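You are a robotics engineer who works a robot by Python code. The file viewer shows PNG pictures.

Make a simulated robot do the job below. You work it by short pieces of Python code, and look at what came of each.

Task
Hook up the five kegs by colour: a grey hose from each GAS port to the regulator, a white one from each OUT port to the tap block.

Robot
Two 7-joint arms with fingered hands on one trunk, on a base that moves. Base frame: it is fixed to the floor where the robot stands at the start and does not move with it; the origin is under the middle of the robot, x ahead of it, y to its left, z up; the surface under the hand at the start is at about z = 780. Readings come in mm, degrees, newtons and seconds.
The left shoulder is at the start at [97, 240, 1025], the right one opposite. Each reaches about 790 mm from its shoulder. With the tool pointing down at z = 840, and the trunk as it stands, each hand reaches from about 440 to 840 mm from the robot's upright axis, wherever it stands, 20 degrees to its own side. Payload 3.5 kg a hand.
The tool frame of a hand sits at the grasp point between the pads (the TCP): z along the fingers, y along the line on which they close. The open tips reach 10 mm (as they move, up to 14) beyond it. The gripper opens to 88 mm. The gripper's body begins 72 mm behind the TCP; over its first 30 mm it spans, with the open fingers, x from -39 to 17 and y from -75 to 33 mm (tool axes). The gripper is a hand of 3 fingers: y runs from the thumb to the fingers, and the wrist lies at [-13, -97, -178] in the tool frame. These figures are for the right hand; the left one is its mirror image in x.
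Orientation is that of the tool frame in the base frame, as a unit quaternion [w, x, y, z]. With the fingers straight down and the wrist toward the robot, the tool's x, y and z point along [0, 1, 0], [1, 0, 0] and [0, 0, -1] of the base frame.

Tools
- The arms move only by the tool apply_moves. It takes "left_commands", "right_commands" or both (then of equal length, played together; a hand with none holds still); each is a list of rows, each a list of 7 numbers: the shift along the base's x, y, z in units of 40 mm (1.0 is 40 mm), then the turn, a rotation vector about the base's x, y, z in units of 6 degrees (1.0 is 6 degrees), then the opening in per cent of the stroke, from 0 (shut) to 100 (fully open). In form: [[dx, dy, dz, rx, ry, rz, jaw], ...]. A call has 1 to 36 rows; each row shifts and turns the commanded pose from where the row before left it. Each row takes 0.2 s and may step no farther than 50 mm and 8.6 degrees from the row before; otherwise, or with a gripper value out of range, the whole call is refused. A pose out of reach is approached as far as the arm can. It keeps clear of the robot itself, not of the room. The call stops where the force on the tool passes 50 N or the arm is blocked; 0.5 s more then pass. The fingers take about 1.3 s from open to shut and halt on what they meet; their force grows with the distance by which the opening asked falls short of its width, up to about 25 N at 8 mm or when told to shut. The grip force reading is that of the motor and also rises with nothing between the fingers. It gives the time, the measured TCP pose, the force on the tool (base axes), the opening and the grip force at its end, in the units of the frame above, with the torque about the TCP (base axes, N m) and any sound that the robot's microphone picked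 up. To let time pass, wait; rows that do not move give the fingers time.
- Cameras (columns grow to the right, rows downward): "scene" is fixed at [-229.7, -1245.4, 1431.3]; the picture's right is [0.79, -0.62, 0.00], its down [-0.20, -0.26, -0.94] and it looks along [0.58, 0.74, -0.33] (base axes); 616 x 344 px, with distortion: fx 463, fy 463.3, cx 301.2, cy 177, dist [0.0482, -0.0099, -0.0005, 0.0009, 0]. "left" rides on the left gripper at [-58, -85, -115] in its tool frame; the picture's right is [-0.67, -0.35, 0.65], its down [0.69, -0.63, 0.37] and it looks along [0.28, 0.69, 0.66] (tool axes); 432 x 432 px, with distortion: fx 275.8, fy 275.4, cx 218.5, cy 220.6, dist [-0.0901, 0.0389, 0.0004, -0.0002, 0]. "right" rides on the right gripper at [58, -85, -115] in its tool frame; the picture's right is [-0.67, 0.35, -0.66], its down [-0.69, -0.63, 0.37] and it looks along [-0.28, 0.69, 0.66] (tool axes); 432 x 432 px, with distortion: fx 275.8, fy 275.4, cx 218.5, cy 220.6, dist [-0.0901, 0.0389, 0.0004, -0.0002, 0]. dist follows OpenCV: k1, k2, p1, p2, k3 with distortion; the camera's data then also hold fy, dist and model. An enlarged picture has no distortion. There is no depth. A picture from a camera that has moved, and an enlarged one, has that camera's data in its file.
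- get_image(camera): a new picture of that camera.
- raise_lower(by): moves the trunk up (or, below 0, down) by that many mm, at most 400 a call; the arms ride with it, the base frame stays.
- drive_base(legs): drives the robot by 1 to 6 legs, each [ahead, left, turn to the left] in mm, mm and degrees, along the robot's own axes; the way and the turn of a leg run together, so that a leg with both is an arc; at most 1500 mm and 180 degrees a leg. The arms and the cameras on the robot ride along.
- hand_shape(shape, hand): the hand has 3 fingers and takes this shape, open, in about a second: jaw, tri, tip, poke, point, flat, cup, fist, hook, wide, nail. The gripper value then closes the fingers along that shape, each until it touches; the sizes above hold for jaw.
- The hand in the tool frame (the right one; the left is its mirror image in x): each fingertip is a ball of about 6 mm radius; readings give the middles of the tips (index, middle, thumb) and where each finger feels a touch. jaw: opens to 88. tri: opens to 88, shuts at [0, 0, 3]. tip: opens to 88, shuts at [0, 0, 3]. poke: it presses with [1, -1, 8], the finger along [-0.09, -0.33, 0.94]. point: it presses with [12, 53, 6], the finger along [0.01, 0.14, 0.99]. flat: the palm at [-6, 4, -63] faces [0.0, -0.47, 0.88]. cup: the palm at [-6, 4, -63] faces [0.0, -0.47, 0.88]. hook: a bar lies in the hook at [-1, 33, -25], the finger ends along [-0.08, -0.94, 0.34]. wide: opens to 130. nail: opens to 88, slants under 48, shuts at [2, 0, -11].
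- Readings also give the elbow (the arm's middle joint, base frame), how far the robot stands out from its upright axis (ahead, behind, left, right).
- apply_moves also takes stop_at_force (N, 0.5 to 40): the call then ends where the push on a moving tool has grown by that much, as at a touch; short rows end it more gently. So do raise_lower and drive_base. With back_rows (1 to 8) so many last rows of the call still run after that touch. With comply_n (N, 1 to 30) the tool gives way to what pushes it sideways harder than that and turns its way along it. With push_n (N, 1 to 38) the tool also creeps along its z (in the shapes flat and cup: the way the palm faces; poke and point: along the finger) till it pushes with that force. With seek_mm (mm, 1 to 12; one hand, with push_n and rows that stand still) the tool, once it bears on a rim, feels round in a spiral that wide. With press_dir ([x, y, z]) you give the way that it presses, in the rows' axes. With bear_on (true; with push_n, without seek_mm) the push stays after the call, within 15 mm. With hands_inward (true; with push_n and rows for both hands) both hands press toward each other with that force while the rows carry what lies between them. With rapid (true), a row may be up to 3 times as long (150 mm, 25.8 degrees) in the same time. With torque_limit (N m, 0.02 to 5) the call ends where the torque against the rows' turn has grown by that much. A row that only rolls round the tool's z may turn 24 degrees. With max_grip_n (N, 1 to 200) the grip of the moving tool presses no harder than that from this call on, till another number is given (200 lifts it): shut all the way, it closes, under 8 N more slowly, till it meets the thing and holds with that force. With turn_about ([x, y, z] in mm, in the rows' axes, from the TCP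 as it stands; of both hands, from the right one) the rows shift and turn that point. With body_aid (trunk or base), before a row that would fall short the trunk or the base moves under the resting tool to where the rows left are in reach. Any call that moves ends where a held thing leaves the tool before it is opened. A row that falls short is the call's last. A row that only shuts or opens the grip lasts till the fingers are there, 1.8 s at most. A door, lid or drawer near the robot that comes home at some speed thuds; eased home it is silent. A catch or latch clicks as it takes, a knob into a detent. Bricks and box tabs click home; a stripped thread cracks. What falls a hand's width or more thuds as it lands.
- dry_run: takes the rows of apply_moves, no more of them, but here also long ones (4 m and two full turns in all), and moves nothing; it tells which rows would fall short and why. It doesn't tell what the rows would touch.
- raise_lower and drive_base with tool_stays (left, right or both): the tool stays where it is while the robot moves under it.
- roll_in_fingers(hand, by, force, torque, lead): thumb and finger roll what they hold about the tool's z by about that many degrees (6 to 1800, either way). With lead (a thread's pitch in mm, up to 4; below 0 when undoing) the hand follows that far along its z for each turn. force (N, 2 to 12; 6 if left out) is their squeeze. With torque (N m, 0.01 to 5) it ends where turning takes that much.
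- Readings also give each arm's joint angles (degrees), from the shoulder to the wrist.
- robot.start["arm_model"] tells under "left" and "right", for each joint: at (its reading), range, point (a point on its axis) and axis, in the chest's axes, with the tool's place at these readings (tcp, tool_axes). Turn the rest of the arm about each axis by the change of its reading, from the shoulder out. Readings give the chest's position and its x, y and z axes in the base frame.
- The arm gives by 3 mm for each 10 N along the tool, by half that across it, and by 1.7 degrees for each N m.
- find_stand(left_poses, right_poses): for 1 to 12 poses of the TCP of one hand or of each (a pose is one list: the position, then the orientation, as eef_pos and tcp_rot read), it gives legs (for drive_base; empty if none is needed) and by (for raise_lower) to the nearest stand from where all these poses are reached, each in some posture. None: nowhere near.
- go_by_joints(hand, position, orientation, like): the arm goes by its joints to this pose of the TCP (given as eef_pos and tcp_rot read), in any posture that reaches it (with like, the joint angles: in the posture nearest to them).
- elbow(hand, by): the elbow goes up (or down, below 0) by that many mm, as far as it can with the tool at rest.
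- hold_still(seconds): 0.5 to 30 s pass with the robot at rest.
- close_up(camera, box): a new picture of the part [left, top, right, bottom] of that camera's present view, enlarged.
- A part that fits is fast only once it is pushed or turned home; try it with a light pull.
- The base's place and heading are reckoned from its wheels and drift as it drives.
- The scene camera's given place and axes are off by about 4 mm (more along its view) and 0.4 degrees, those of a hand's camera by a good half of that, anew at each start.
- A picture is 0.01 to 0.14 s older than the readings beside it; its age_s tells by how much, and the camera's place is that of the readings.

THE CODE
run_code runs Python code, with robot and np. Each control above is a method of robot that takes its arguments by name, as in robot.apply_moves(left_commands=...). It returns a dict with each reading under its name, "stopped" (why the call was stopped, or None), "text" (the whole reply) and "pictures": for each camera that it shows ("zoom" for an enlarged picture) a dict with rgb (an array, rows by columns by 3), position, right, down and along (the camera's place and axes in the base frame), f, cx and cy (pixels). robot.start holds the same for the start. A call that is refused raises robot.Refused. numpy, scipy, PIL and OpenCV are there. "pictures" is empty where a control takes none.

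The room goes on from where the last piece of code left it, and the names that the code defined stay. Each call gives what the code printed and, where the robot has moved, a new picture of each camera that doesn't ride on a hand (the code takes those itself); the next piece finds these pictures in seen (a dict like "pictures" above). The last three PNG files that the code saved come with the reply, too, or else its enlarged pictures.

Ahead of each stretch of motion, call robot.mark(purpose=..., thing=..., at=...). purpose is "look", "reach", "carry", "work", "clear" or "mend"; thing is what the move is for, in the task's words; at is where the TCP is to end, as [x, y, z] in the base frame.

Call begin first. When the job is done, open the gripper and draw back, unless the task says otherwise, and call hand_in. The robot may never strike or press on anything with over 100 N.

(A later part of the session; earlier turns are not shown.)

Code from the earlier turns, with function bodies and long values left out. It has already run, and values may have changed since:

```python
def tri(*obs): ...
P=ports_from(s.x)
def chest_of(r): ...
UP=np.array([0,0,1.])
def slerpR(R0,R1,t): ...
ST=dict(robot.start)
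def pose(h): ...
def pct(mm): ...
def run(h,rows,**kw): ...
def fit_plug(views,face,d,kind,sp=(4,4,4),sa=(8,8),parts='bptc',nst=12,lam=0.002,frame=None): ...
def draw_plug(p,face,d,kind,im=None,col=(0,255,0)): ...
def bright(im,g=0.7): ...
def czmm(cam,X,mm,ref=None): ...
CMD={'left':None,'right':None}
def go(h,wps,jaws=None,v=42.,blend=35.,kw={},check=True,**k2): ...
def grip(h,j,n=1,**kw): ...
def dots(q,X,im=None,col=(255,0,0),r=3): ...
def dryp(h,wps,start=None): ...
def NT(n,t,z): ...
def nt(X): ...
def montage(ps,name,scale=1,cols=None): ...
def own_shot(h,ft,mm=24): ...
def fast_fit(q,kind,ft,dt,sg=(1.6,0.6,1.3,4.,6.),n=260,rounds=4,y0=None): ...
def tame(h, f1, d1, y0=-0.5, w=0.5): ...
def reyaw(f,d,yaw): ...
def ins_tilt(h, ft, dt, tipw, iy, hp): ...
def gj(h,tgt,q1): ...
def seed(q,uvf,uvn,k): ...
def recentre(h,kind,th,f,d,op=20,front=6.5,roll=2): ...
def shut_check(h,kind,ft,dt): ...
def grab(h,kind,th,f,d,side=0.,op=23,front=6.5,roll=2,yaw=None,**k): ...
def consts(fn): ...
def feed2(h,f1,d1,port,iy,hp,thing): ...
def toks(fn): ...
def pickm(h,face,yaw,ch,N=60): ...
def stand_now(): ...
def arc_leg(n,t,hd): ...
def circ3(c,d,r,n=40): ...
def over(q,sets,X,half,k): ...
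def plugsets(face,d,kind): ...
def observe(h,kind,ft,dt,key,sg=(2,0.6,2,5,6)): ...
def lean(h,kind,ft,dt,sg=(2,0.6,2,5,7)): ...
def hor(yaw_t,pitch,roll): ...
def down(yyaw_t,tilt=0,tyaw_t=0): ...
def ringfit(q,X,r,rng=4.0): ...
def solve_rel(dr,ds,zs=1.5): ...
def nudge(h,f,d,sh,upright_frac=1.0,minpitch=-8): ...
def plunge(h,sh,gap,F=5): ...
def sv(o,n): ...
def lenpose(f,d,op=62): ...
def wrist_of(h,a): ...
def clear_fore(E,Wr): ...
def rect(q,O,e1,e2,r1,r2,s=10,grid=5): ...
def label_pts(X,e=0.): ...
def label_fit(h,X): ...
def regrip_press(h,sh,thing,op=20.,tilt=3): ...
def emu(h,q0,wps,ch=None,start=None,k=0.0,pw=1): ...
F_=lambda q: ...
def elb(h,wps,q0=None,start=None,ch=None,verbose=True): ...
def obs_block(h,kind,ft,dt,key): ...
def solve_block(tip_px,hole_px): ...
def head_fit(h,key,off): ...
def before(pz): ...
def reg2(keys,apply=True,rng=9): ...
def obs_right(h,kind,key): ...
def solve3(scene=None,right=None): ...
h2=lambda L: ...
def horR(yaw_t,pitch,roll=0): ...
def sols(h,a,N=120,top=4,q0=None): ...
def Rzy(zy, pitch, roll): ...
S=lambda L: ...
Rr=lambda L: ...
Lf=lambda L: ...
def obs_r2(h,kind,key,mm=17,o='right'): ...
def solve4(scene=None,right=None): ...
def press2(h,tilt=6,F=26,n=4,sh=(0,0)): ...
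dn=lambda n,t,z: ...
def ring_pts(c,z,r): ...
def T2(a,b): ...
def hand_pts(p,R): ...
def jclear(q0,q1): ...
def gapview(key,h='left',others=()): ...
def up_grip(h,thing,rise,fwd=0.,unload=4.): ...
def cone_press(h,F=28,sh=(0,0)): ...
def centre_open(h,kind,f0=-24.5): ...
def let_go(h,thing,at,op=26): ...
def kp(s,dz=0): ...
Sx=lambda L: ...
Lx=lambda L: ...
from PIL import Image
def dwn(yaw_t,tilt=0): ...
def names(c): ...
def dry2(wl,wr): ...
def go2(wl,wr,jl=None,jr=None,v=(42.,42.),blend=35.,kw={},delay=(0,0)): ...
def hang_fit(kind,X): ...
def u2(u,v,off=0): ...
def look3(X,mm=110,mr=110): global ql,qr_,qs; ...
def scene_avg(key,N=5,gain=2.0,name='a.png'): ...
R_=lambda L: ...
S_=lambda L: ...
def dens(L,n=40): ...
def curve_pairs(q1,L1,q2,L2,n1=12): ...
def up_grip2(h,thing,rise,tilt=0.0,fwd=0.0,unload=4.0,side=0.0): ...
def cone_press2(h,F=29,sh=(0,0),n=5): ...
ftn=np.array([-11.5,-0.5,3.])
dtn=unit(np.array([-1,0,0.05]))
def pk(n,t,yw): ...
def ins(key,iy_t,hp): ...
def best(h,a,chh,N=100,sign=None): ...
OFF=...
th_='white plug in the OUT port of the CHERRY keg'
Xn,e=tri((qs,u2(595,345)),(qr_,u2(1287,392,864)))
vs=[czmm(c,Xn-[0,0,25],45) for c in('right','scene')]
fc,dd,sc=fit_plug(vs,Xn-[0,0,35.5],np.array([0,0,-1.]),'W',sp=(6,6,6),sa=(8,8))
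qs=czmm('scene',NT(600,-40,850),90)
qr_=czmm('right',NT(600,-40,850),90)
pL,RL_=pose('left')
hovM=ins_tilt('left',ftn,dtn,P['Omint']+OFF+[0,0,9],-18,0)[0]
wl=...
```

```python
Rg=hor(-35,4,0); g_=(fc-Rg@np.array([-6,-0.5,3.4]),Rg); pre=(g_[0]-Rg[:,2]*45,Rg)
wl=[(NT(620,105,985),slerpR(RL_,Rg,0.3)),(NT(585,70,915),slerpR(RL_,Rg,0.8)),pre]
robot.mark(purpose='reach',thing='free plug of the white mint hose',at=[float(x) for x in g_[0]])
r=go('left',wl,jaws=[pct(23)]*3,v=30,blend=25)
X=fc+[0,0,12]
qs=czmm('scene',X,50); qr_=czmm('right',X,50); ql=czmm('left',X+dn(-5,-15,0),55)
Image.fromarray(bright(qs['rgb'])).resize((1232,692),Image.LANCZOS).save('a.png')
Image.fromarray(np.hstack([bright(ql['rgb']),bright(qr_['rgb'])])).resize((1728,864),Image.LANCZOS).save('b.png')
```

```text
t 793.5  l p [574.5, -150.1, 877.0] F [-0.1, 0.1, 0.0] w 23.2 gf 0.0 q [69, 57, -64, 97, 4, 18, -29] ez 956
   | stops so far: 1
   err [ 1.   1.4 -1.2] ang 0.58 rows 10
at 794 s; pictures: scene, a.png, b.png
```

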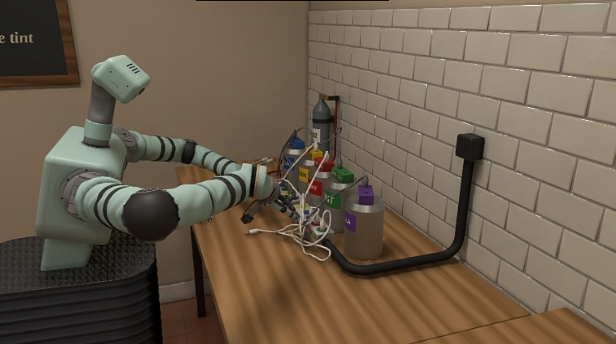

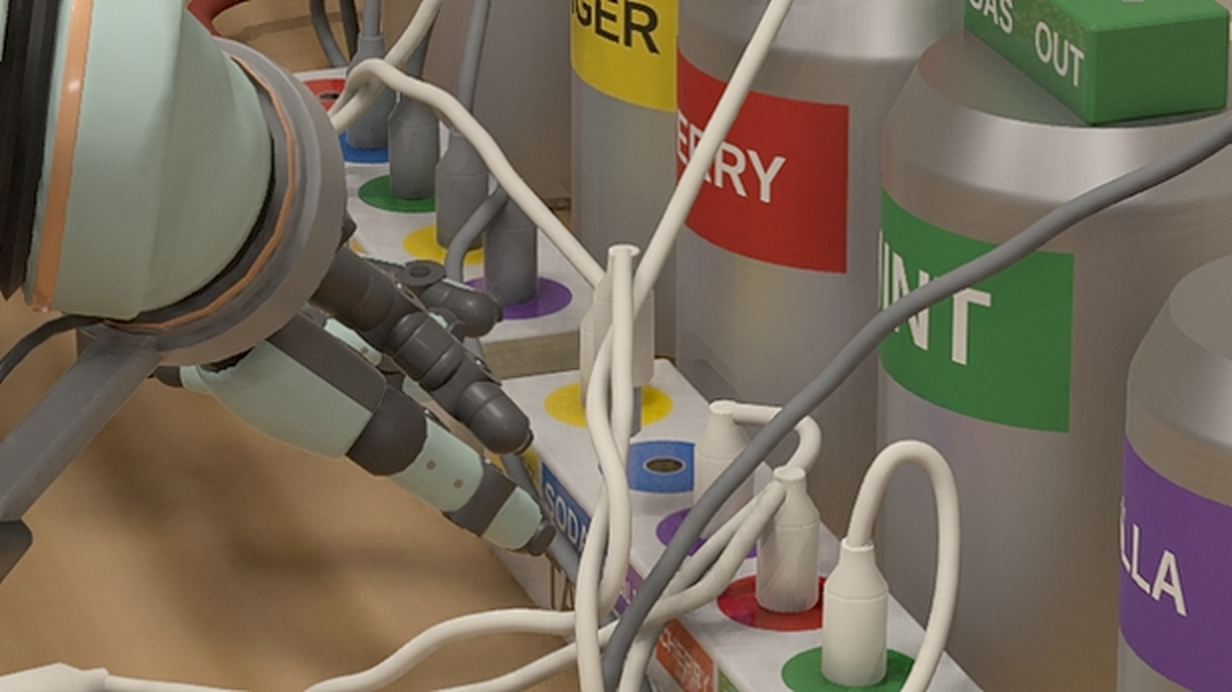

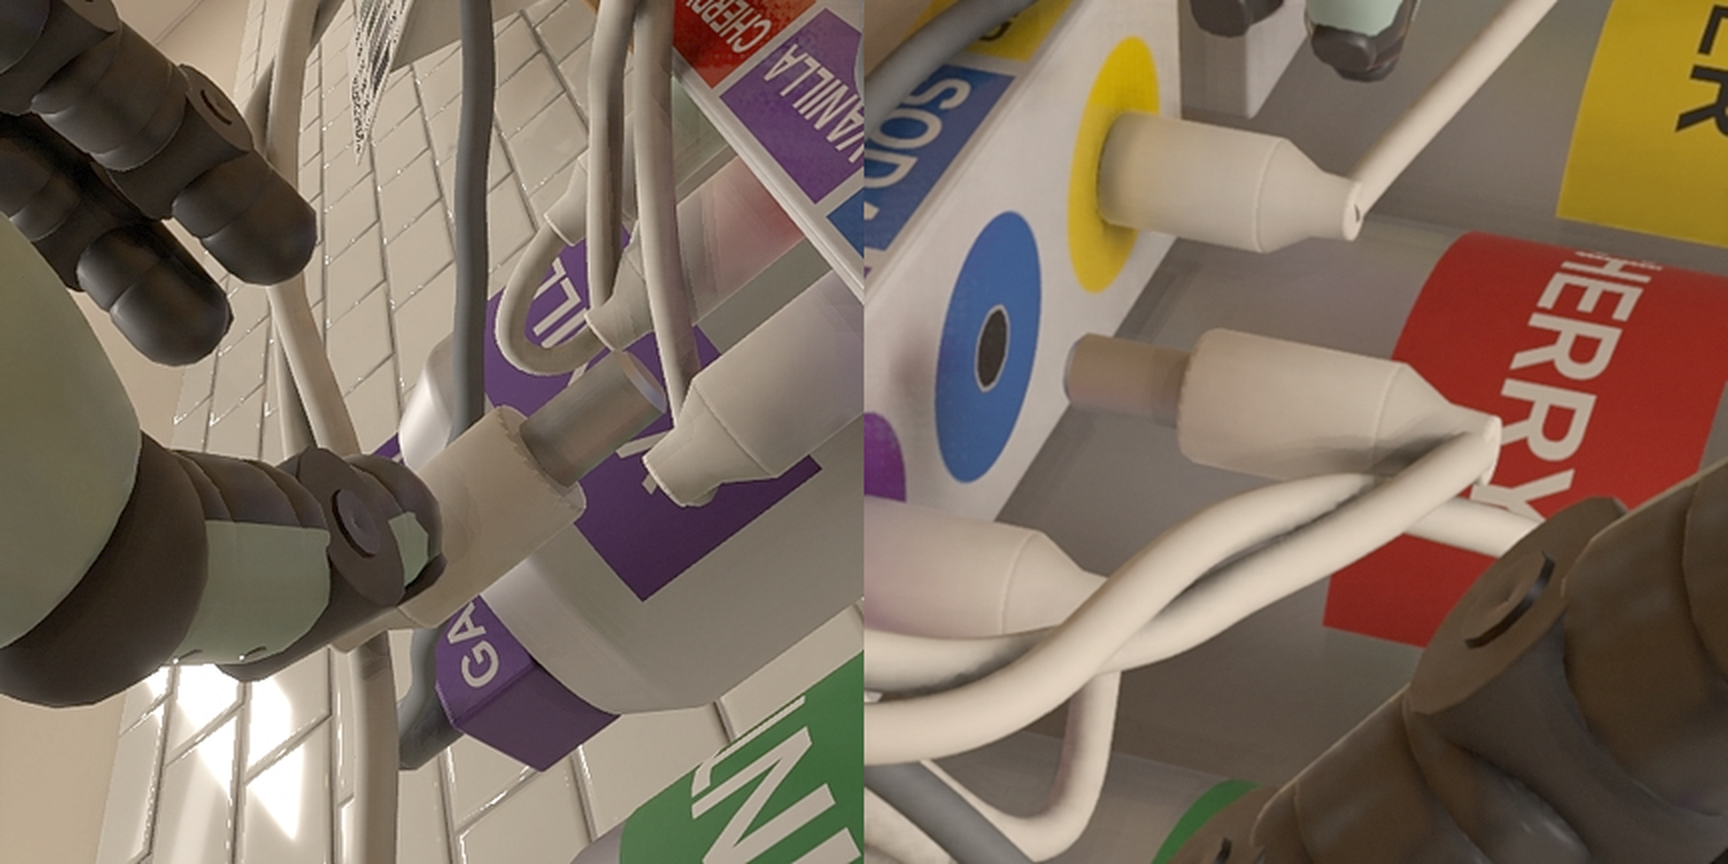

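```python
vs=[czmm(c,fc+[0,0,5],40) for c in('left','right')]
fc,dd,sc=fit_plug(vs,fc,np.array([0,0,-1.]),'W',sp=(4,4,4),sa=(6,6)); print(nt(fc).round(1),dd.round(3),sc)
def curve_pts(q1,L1,q2,L2,n1=10):
    A=dens(L1,n1); B=dens(L2,200); out=[]
    for a in A:
        c=[tri((q1,tuple(a)),(q2,tuple(b))) for b in B]; e=np.array([x[1][0] for x in c]); i=e.argmin()
        if e[i]<1.0: out.append(c[i][0])
    return np.array(out)
# W3a leg
A3=curve_pts(qr_,R_([(1540,540),(1480,522),(1430,508),(1380,492),(1330,487),(1270,503),(1200,542),(1140,602),(1080,660)]),ql,S_([(378,850),(373,740),(368,660),(358,560),(340,450),(315,380),(292,310),(285,230),(287,150),(295,60)]),12)
A5=curve_pts(qr_,R_([(1470,452),(1420,482),(1360,522),(1290,557),(1220,597),(1160,637),(1100,657)]),ql,S_([(335,640),(318,550),(298,440),(288,380),(280,300),(265,200),(258,120),(272,60)]),8)
print('W3a',[(nt(x)-nt(fc)).round().astype(int).tolist() for x in A3]); print('W5a',[(nt(x)-nt(fc)).round().astype(int).tolist() for x in A5])
for yw in(-35,-42,-50):
  for fx in(-4,-6,-8,-10,-12):
    Rg=hor(yw,2,0); p_=fc-Rg@np.array([fx,-0.5,3.2])
    out=[]
    for ymid in(14,17):
        c_=[p_+Rg@np.array(v) for v in((9,ymid,3),(9,ymid+5,-2),(9,ymid+10,-7),(-5,ymid,3))]
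        L3=dens(A3,80); L5=dens(A5,80)
        out.append((round(min(np.linalg.norm(L3-c,axis=1).min() for c in c_)-8.5,1),round(min(np.linalg.norm(L5-c,axis=1).min() for c in c_)-8.5,1)))
    print(yw,fx,[(float(a),float(b)) for a,b in out])
```

```text
[631.8  13.1 868.9] [ 0. -0. -1.] 0.37671591213204275
W3a [[14, 3, 41], [9, -2, 37], [4, -8, 33], [-2, -14, 29], [-8, -21, 26], [-16, -32, 24], [-22, -43, 23], [-24, -51, 21], [-26, -59, 20], [-27, -66, 19], [-28, -73, 19], [-29, -80, 18]]
W5a [[-2, -4, 34], [-8, -18, 32], [-13, -31, 31], [-17, -42, 29], [-21, -53, 26], [-25, -63, 25], [-28, -73, 23], [-33, -82, 21]]
-35 -4 [(6.9, 11.4), (6.0, 11.2)]
-35 -6 [(5.1, 9.4), (4.2, 9.2)]
-35 -8 [(3.3, 7.4), (2.5, 7.2)]
-35 -10 [(1.7, 5.5), (0.8, 5.3)]
-35 -12 [(0.1, 3.5), (-0.8, 3.3)]
-42 -4 [(7.6, 11.7), (6.9, 11.7)]
-42 -6 [(5.9, 9.7), (5.2, 9.7)]
-42 -8 [(4.2, 7.8), (3.6, 7.8)]
-42 -10 [(2.7, 5.8), (2.1, 5.9)]
-42 -12 [(1.3, 3.9), (0.8, 4.0)]
-50 -4 [(8.7, 12.2), (8.3, 12.4)]
-50 -6 [(7.0, 10.3), (6.8, 10.5)]
-50 -8 [(5.5, 8.4), (5.3, 8.7)]
-50 -10 [(4.1, 6.5), (4.0, 6.9)]
-50 -12 [(2.9, 4.7), (2.8, 5.1)]
at 794 s; pictures: 2446_zoom.png, 2448_zoom.png
```

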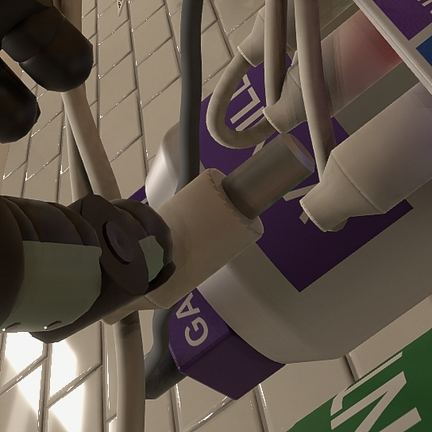

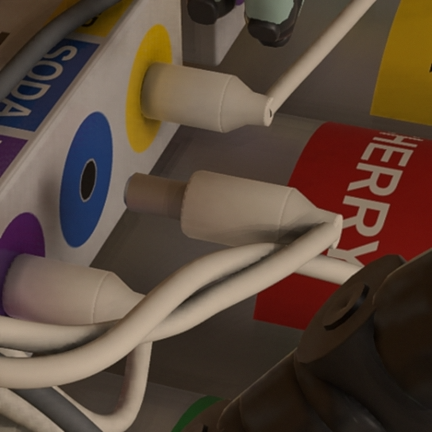

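```python
Rg=hor(-40,3,0); FT=np.array([-10.5,-0.5,3.2]); DT=Rg.T@(-UP); tgt=fc-Rg@FT
r=go('left',[(tgt-Rg[:,2]*20,Rg),(tgt,Rg)],jaws=[pct(23),pct(23)],v=12,blend=8)
vs=[czmm(c,fc+[0,0,5],40) for c in('left','right')]
fc2,dd,sc=fit_plug(vs,fc,np.array([0,0,-1.]),'W',sp=(4,4,4),sa=(6,6)); pL,RL_=pose('left'); print(nt(fc2).round(1),dd.round(3),sc,'tool',(RL_.T@(fc2-pL)).round(1))
montage([np.array(bright(draw_plug(q_,fc2,dd,'W'),0.8)) for q_ in vs],'a.png',1.6)
qs=czmm('scene',fc,40); Image.fromarray(bright(qs['rgb'])).resize((1232,692),Image.LANCZOS).save('b.png')
```

```text
t 795.2  l p [601.8, -184.2, 877.4] F [-0.1, 0.7, -0.7] w 23.2 gf 0.0 q [77, 50, -70, 81, -2, 32, -28] ez 965
   | stops so far: 1
   err [ 0.7  2.9 -2.1] ang 0.24 rows 6
[630.9  11.8 869. ] [ 0. -0. -1.] 0.30245247705963135 tool [-8.2  3.2  5.4]
at 795 s; pictures: scene, a.png, b.png
```

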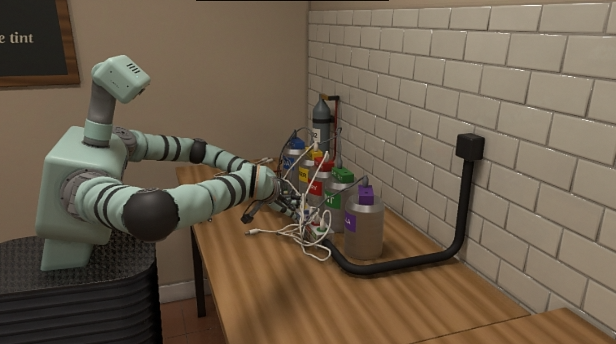

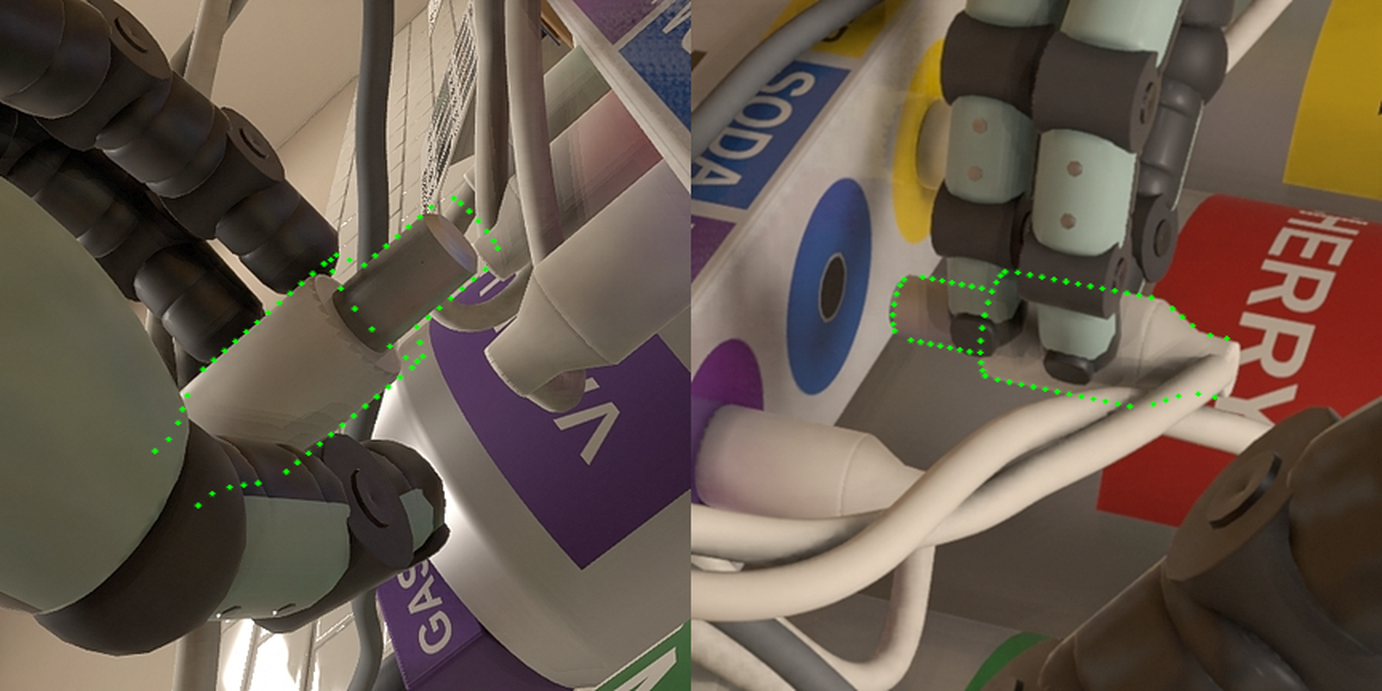

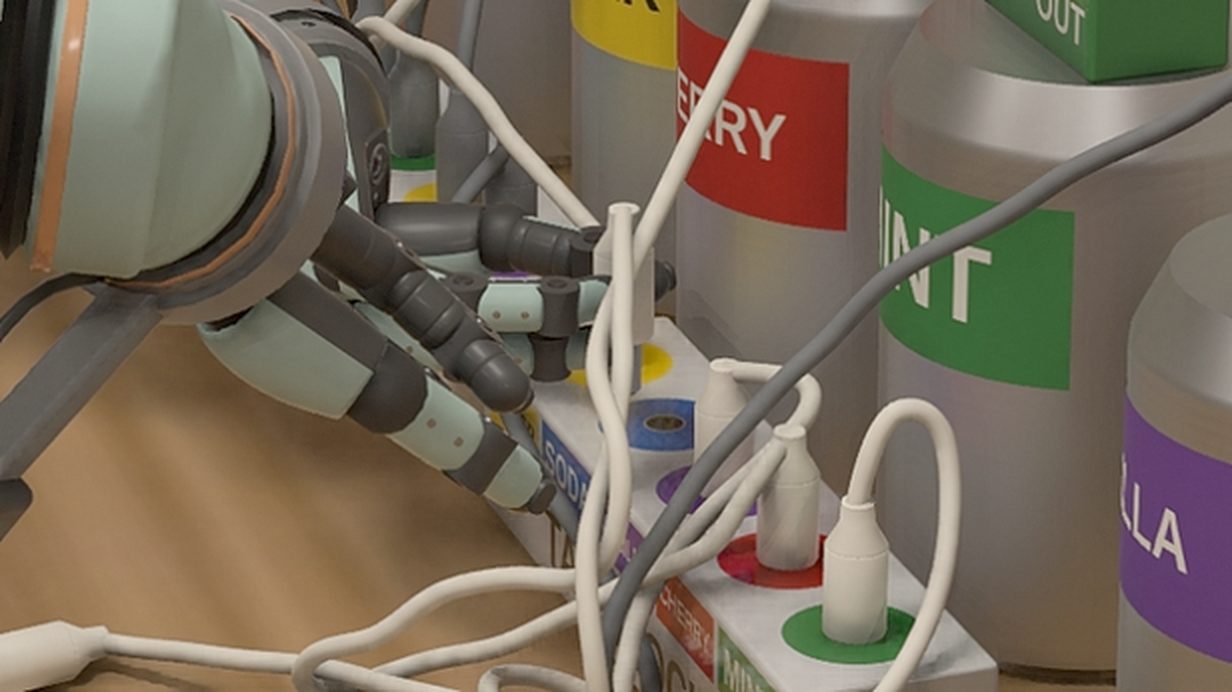

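```python
for sel in(('left','scene'),('right','scene')):
    vs=[czmm(c,fc+[0,0,5],40) for c in sel]
    f_,dd,sc=fit_plug(vs,fc+[0,0,2],np.array([0,0,-1.]),'W',sp=(4,4,4),sa=(6,6)); print(sel,nt(f_).round(1),dd.round(3),'%.2f'%sc,'tool',(RL_.T@(f_-pL)).round(1))
f0=np.array([-6,3,5.]); q_=own_shot('left',f0); o=fast_fit(q_,'W',f0,DT,sg=(2.5,2,2,4,4)); montage([o[2]],'a.png',1.6)
q_=czmm('right',fc,40); im=dots(q_,[pL+RL_@np.array(t_) for t_ in ST['left_fingertips']],bright(q_['rgb'])); Image.fromarray(np.array(im)).resize((864,864),Image.LANCZOS).save('b.png')
q_=czmm('scene',fc,30); im=dots(q_,[pL+RL_@np.array(t_) for t_ in ST['left_fingertips']],bright(q_['rgb']),r=1); Image.fromarray(np.array(im)[80:260,200:420]).resize((880,720),Image.LANCZOS).save('c.png')
```

```text
('left', 'scene') [630.9  11.1 871.8] [-0. -0. -1.] 0.38 tool [-5.3  3.6  5.7]
('right', 'scene') [630.8  11.6 869.4] [-0. -0. -1.] 0.33 tool [-7.7  3.4  5.3]
inhand [-4.1  4.9  7.5] yaw 0.5 pitch 3.6 z0 7.3 y0 4.9 sc 0.208 [0.7]
at 795 s; pictures: a.png, b.png, c.png
```

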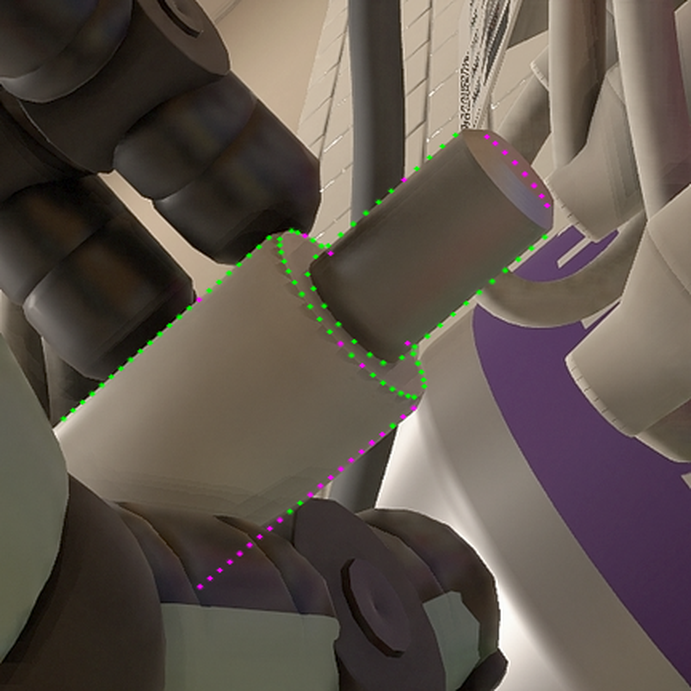

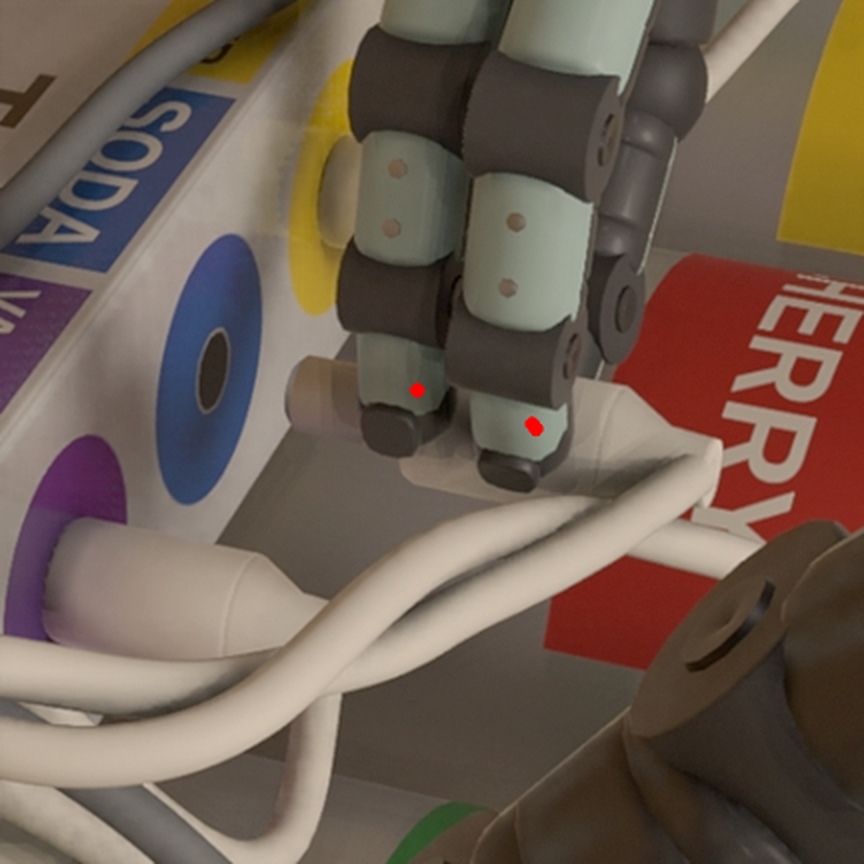

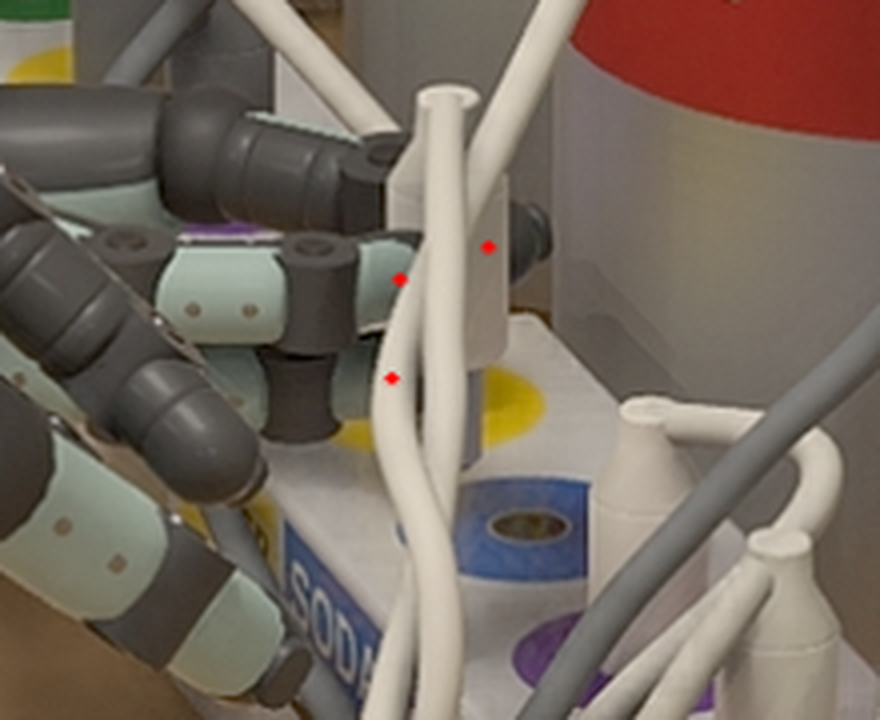

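```python
b_=RL_@np.array([4.2,3.0,2.2])
r=run('left',[[*(b_/80),0,0,0,pct(23)]]*2); CMD['left']=None
pL,RL_=pose('left')
vs=[czmm(c,fc+[0,0,5],40) for c in('left','scene')]
f_,dd,sc=fit_plug(vs,fc+[0,0,2],np.array([0,0,-1.]),'W',sp=(4,4,4),sa=(6,6)); print(nt(f_).round(1),dd.round(3),'%.2f'%sc,'tool',(RL_.T@(f_-pL)).round(1))
f0=np.array([-9.5,0,3.]); q_=own_shot('left',f0); o=fast_fit(q_,'W',f0,DT,sg=(2.5,1.5,1.5,4,4)); montage([o[2]],'a.png',1.6)
q_=czmm('right',fc,40); Image.fromarray(bright(q_['rgb'])).resize((864,864),Image.LANCZOS).save('b.png')
```

```text
t 795.9  l p [601.6, -189.6, 882.6] F [-0.4, 0.7, -0.6] w 23.2 gf 0.2 q [78, 50, -70, 82, -2, 31, -28] ez 969
   | stops so far: 1
[630.7  11.6 870.9] [-0. -0. -1.] 0.37 tool [-11.7   0.4   1. ]
inhand [-10.8   1.3   2.4] yaw 1.1 pitch 4.1 z0 1.6 y0 1.1 sc 0.205 [0.7]
at 796 s; pictures: scene, a.png, b.png
```

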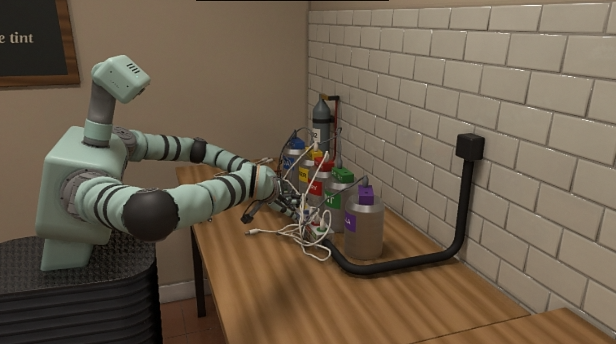

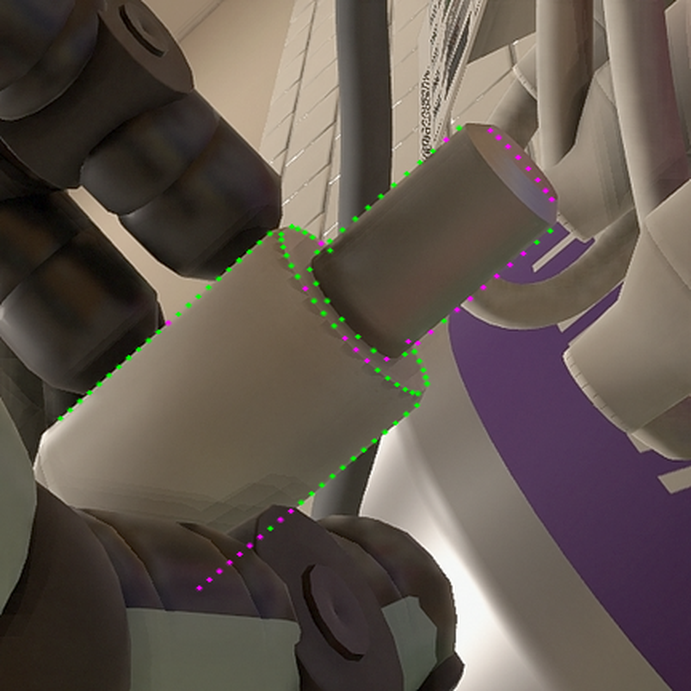

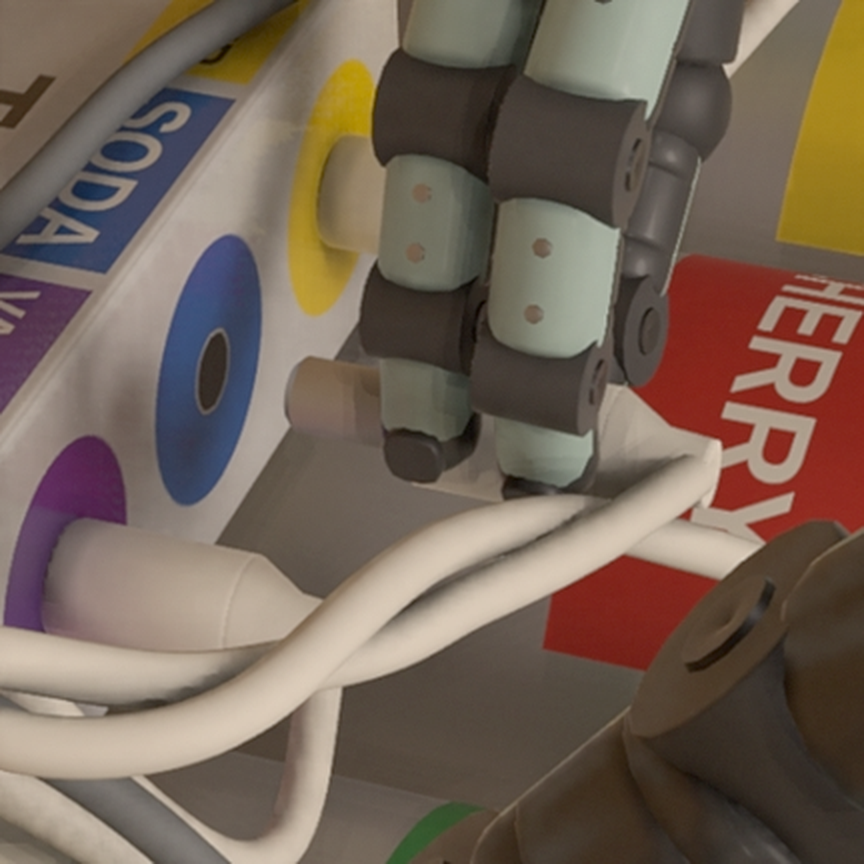

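```python
b_=RL_@np.array([0,0,-0.8])/40
r=run('left',[[*b_,0,0,0,pct(19)]],max_grip_n=6); r=grip('left',0,max_grip_n=6); CMD['left']=None
if ST['left_grip_force']<4.5: r=grip('left',0)
f0=np.array([-11.3,-0.5,2.5]); q_=own_shot('left',f0); o=fast_fit(q_,'W',f0,DT,sg=(2,0.6,1.3,4,4)); montage([o[2]],'a.png',1.6)
q_=czmm('right',fc,50); Image.fromarray(bright(q_['rgb'])).resize((864,864),Image.LANCZOS).save('b.png')
```

```text
t 796.6  l p [599.3, -188.7, 882.0] F [0.3, 0.8, 0.5] w 18.1 gf 0.1 q [78, 50, -70, 82, -1, 31, -28] ez 975
   | stops so far: 1
t 797.6  l p [599.4, -188.7, 881.9] F [0.3, 1.1, 0.3] w 10.9 gf 5.6 q [78, 50, -70, 82, -1, 31, -28] ez 971
   | left_touch: [[-5.4, 6.1, 2.7], [8.8, 5.8, 3.1], [-0.9, -8.9, 2.4]]
   | stops so far: 1
inhand [-10.6  -0.6   2.8] yaw 0.0 pitch 3.2 z0 2.2 y0 -0.6 sc 0.181 [0.65]
at 798 s; pictures: scene, a.png, b.png
```

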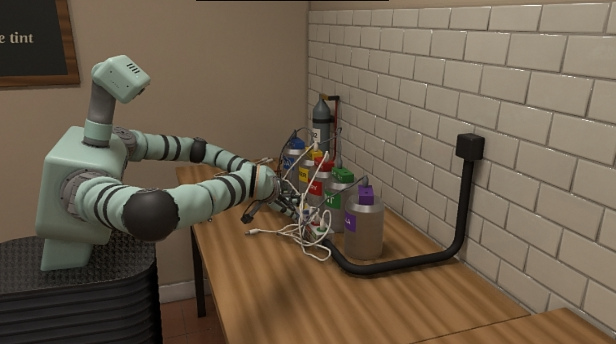

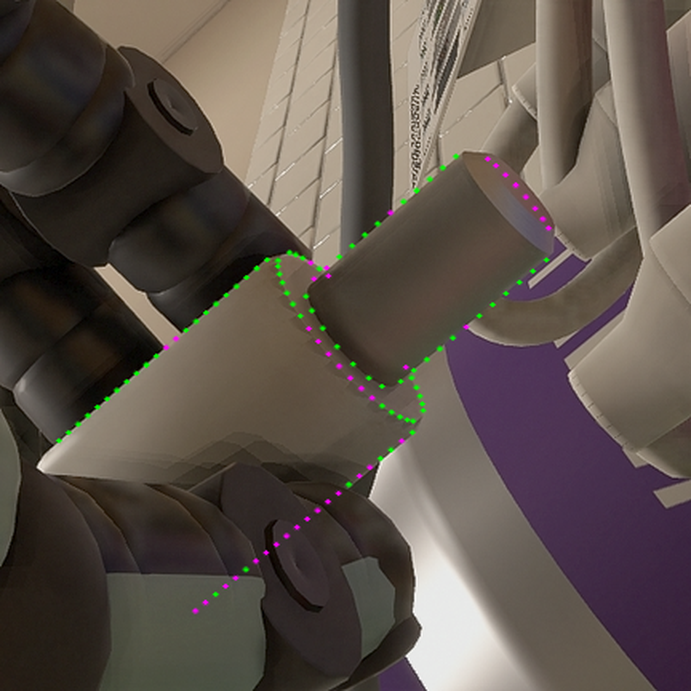

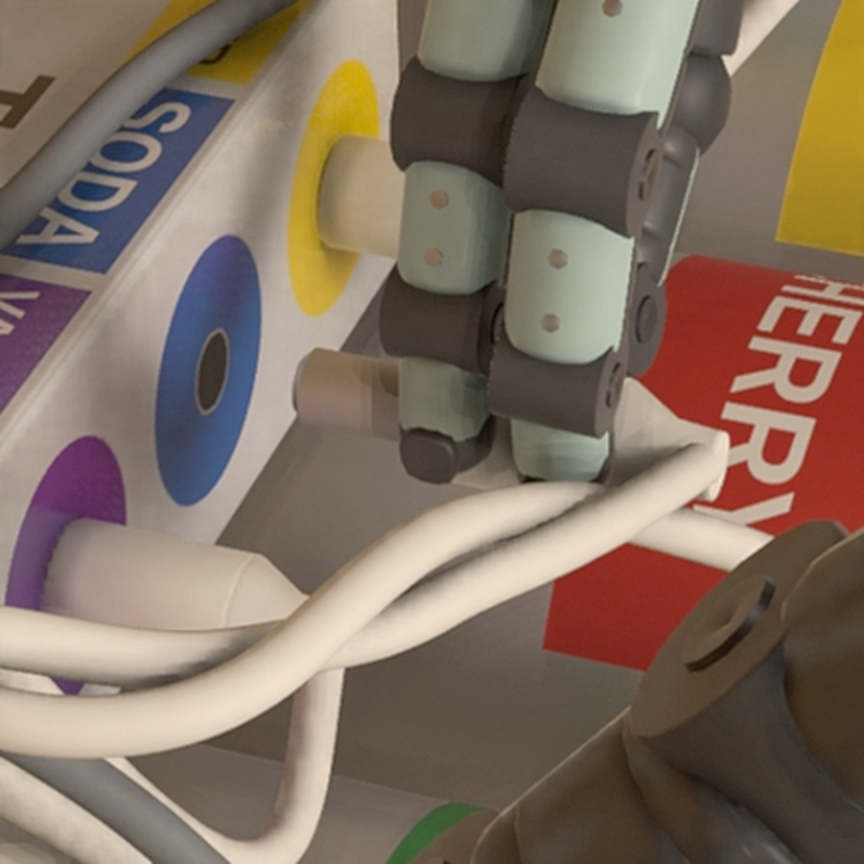

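```python
FT=tame('left',o[0],o[1]); DT=o[1]
r=grip('left',0,max_grip_n=14); CMD['left']=None
hovK,tau=ins_tilt('left',FT,DT,P['Omint']+OFF+[0,0,9],-18,0)
robot.mark(purpose='carry',thing='white plug to the OUT port of the MINT keg',at=[float(x) for x in hovK[0]])
wl=[(NT(600,20,886),hor(-36,3,0)),(NT(596,5,930),hor(-26,3,0)),(NT(618,-32,965),hor(-10,3,0))]
print(elb('left',wl,verbose=False))
r=go('left',wl,v=14,blend=18,kw=dict(stop_at_force=3))
look3(NT(610,-20,890),130,130)
```

```text
t 798.1  l p [599.4, -188.7, 881.9] F [0.3, -0.3, -0.7] w 8.9 gf 14.1 q [78, 50, -70, 82, -1, 31, -28] ez 971
   | left_touch: [[-6.2, 6.0, 3.7], [9.1, 6.2, 2.7], [0.2, -8.8, 2.5]]
   | stops so far: 1
128.38904818806895
t 803.6  l p [577.4, -226.5, 965.2] F [-0.8, -0.4, -0.7] w 8.6 gf 13.2 q [75, 40, -54, 104, 15, -38, -15] ez 948
   | left_touch: [[-5.6, 5.4, 2.9], [9.6, 5.6, 2.7], [0.2, -9.1, 3.0]]
   | stops so far: 1
   err [1.9 0.9 0.2] ang 0.43 rows 14
at 804 s; pictures: scene, a.png, b.png
```

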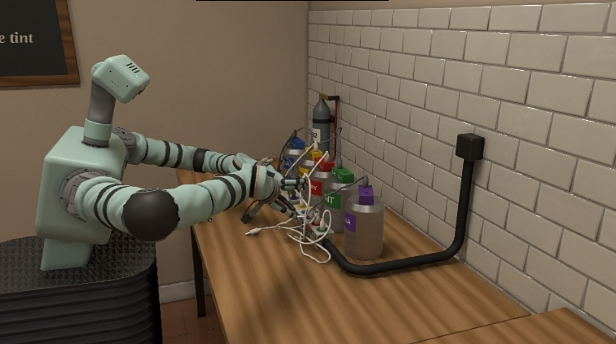

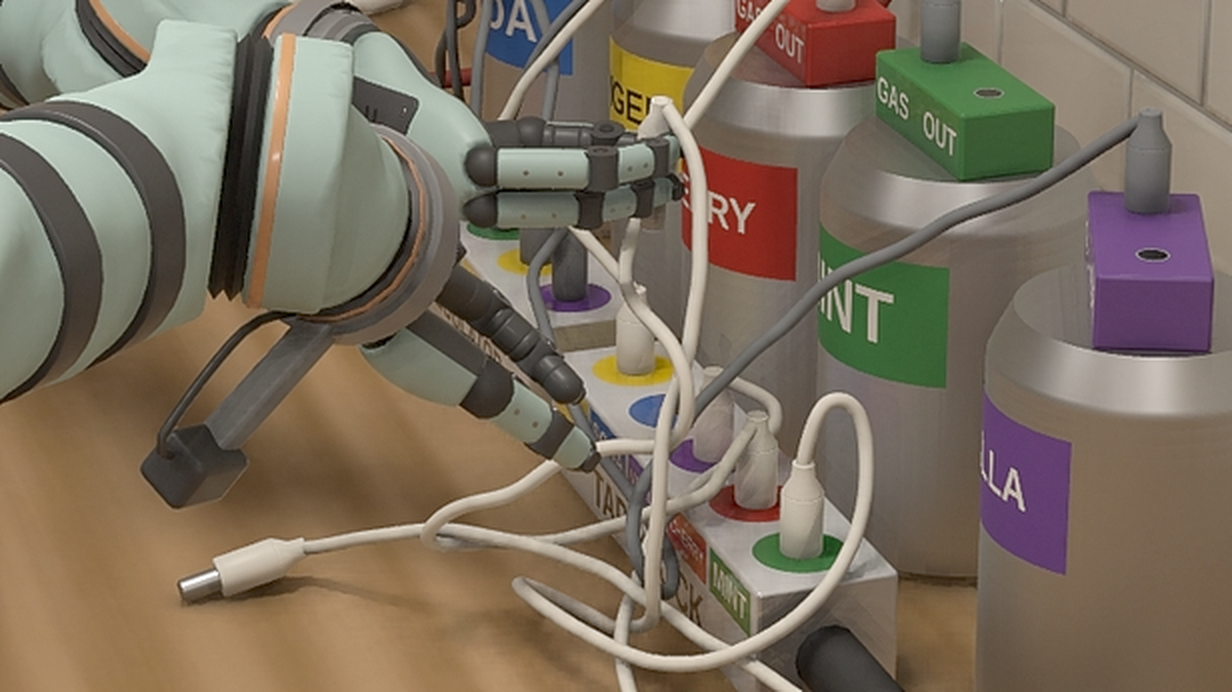

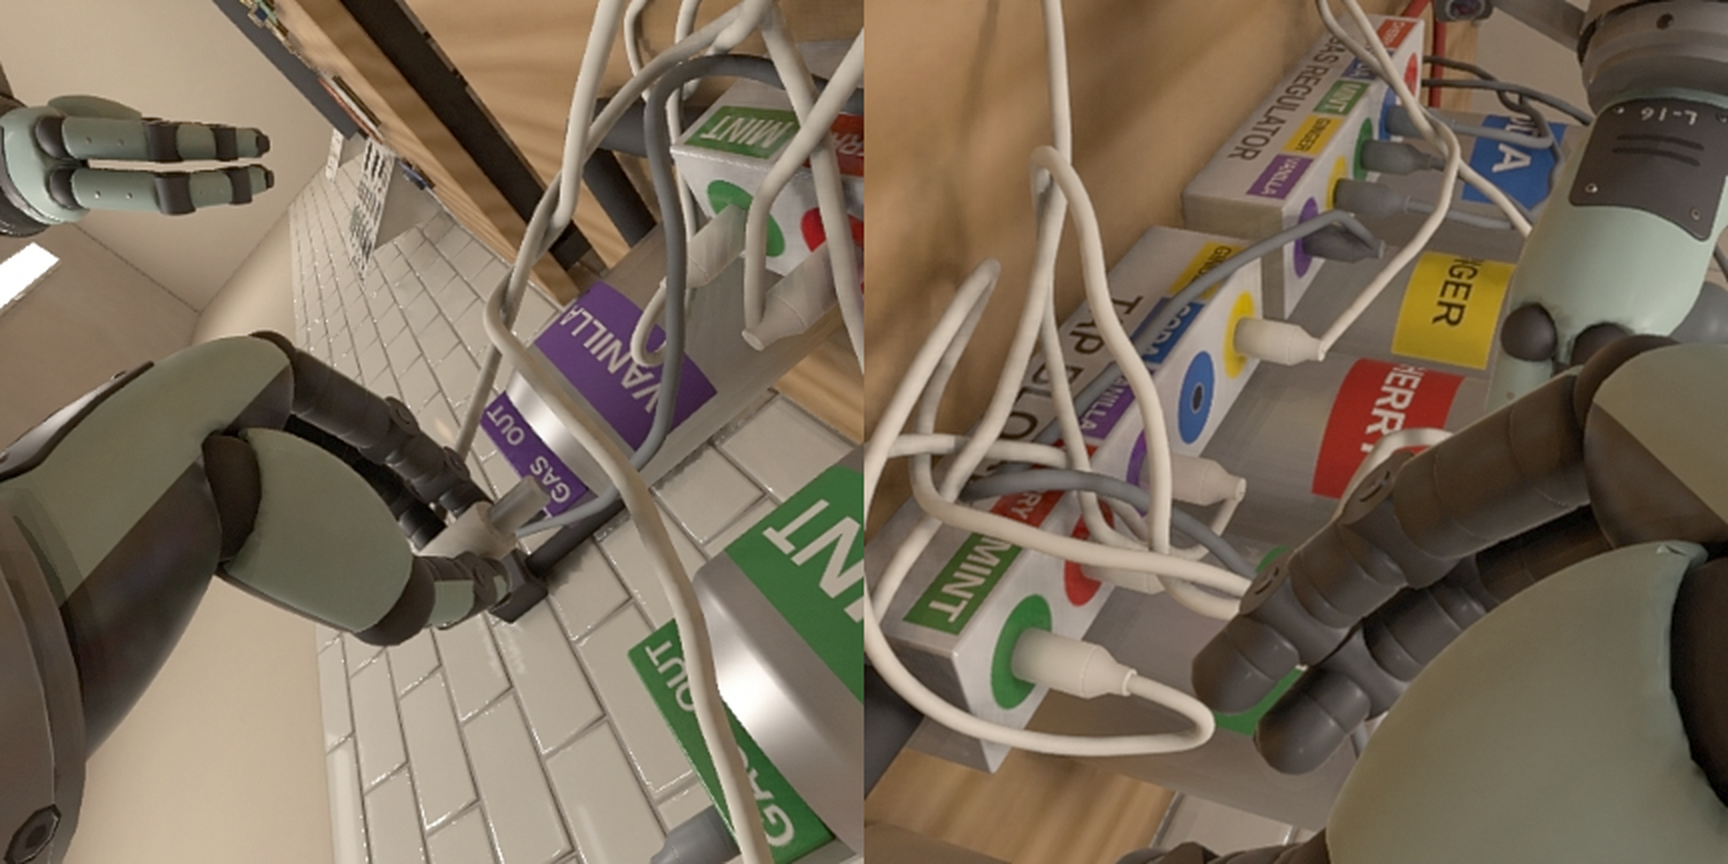

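```python
q_=own_shot('left',FT); o=fast_fit(q_,'W',FT,DT,sg=(1.5,0.6,1.3,4.0,4.0)); FT=tame('left',o[0],o[1],y0=-1.0); DT=o[1]; print(FT.round(1),DT.round(3))
hovK,tau=ins_tilt('left',FT,DT,P['Omint']+OFF+[0,0,10],-18,0); print(tau, np.degrees(np.arcsin(-hovK[1][2,2])))
r=go('left',[(hovK[0]+dn(-55,-3,6),hovK[1]),hovK],v=14,blend=25,kw=dict(stop_at_force=3))
look_=czmm('scene',NT(640,-20,900),150); Image.fromarray(bright(look_['rgb'])).resize((1232,692),Image.LANCZOS).save('c.png')
if not r['stopped']: f2,d1=obs_block('left','W',FT,DT,'Omint')
```

```text
inhand [-11.5  -0.4   2. ] yaw 1.0 pitch 4.6 z0 1.1 y0 -0.6 sc 0.172 [0.58]
[-11.7  -0.6   1.7] [-1.   0.   0.1]
0.0 4.625334857989041
t 810.2  l p [710.8, -266.0, 1013.3] F [-0.7, 0.7, -1.7] w 8.6 gf 14.1 q [93, 32, -58, 68, 24, -27, -22] ez 1012
   | left_touch: [[-6.0, 5.5, 2.6], [10.0, 5.3, 2.5], [1.3, -8.9, 3.3]]
   | stops so far: 1
   err [0.1 0.2 0.1] ang 0.24 rows 13
inhand [-11.   -2.4   1. ] yaw -2.0 pitch -2.2 z0 1.5 y0 -2.0 sc 0.201 [0.61]
dir [-0.095, 0.086, -0.992]
head: left 1.8 (0.00) right 0.2 (0.21) -> 0.7 dz -2.0
tip-port model [-0.6  2.4 11.4] pitch 4.5
scene: tip px [341. 295.] hole px [365. 481.]
at 810 s; pictures: scene, c.png, a.png
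```

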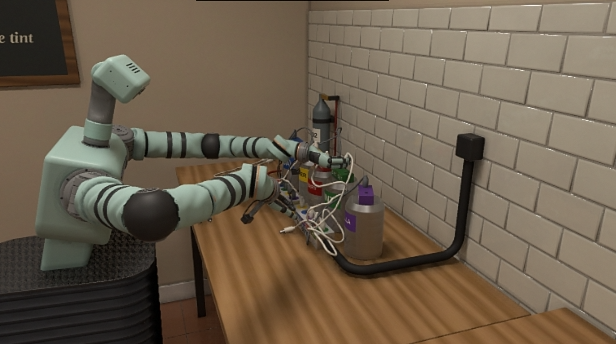

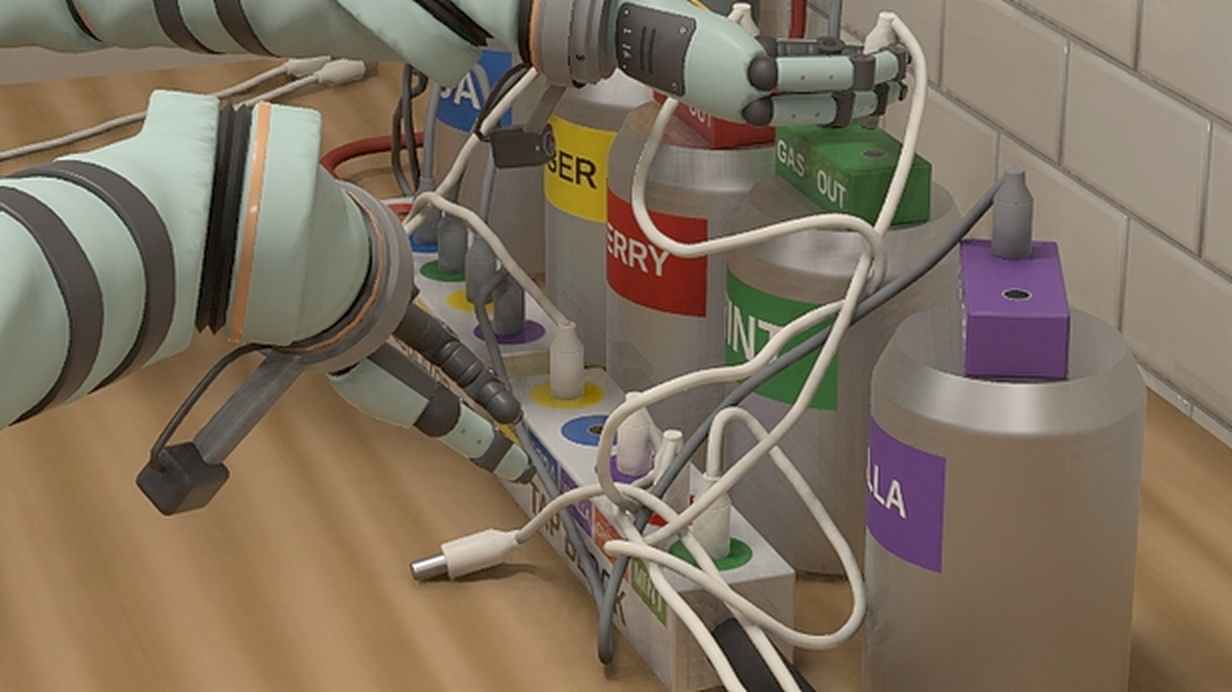

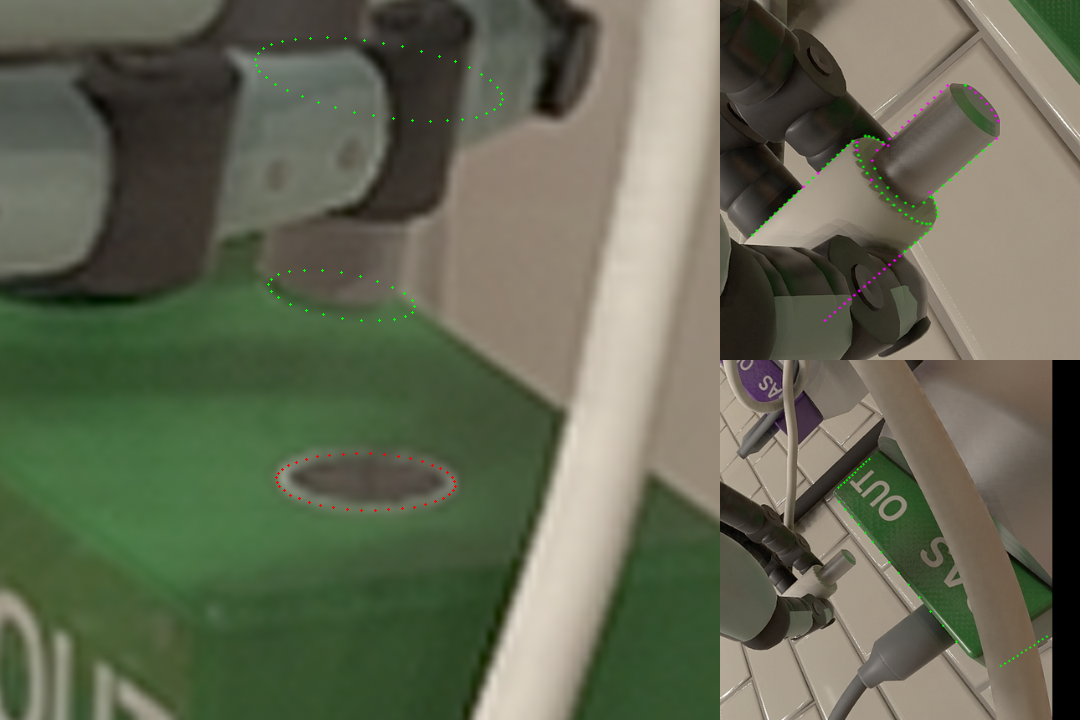

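```python
x,e=solve3(scene=((331,283),(366,480)))
r=nudge('left',f2,d1,[-e[0],-e[1],-(e[2]-6.5)],minpitch=-3); OFF=OFF-x
FT,DT=f2,d1
f2,d1=obs_block('left','W',FT,DT,'Omint')
```

```text
resid [-1.   0.   1.4] fit err [-0.1 -0.6  0.  -0.5] tip-hole [-1.5  2.4 12.7]
t 811.1  l p [709.9, -265.8, 1006.5] F [-0.7, -0.4, -0.2] w 8.6 gf 14.3 q [85, 27, -48, 68, 6, -23, -21] ez 970
   | left_touch: [[-5.6, 4.2, 3.6], [9.5, 6.3, 2.4], [1.9, -8.4, 3.0]]
   | stops so far: 1
inhand [-9.4  1.7  4. ] yaw 3.3 pitch 4.6 z0 3.3 y0 1.1 sc 0.088 [0.28]
dir [0.084, -0.121, -0.989]
head: left -0.6 (0.03) right -1.4 (0.16) -> -1.2 dz 0.0
tip-port model [ 1.4 -4.1  6.9] pitch -2.2
scene: tip px [427. 380.] hole px [365. 481.]
at 811 s; pictures: scene, a.png
```

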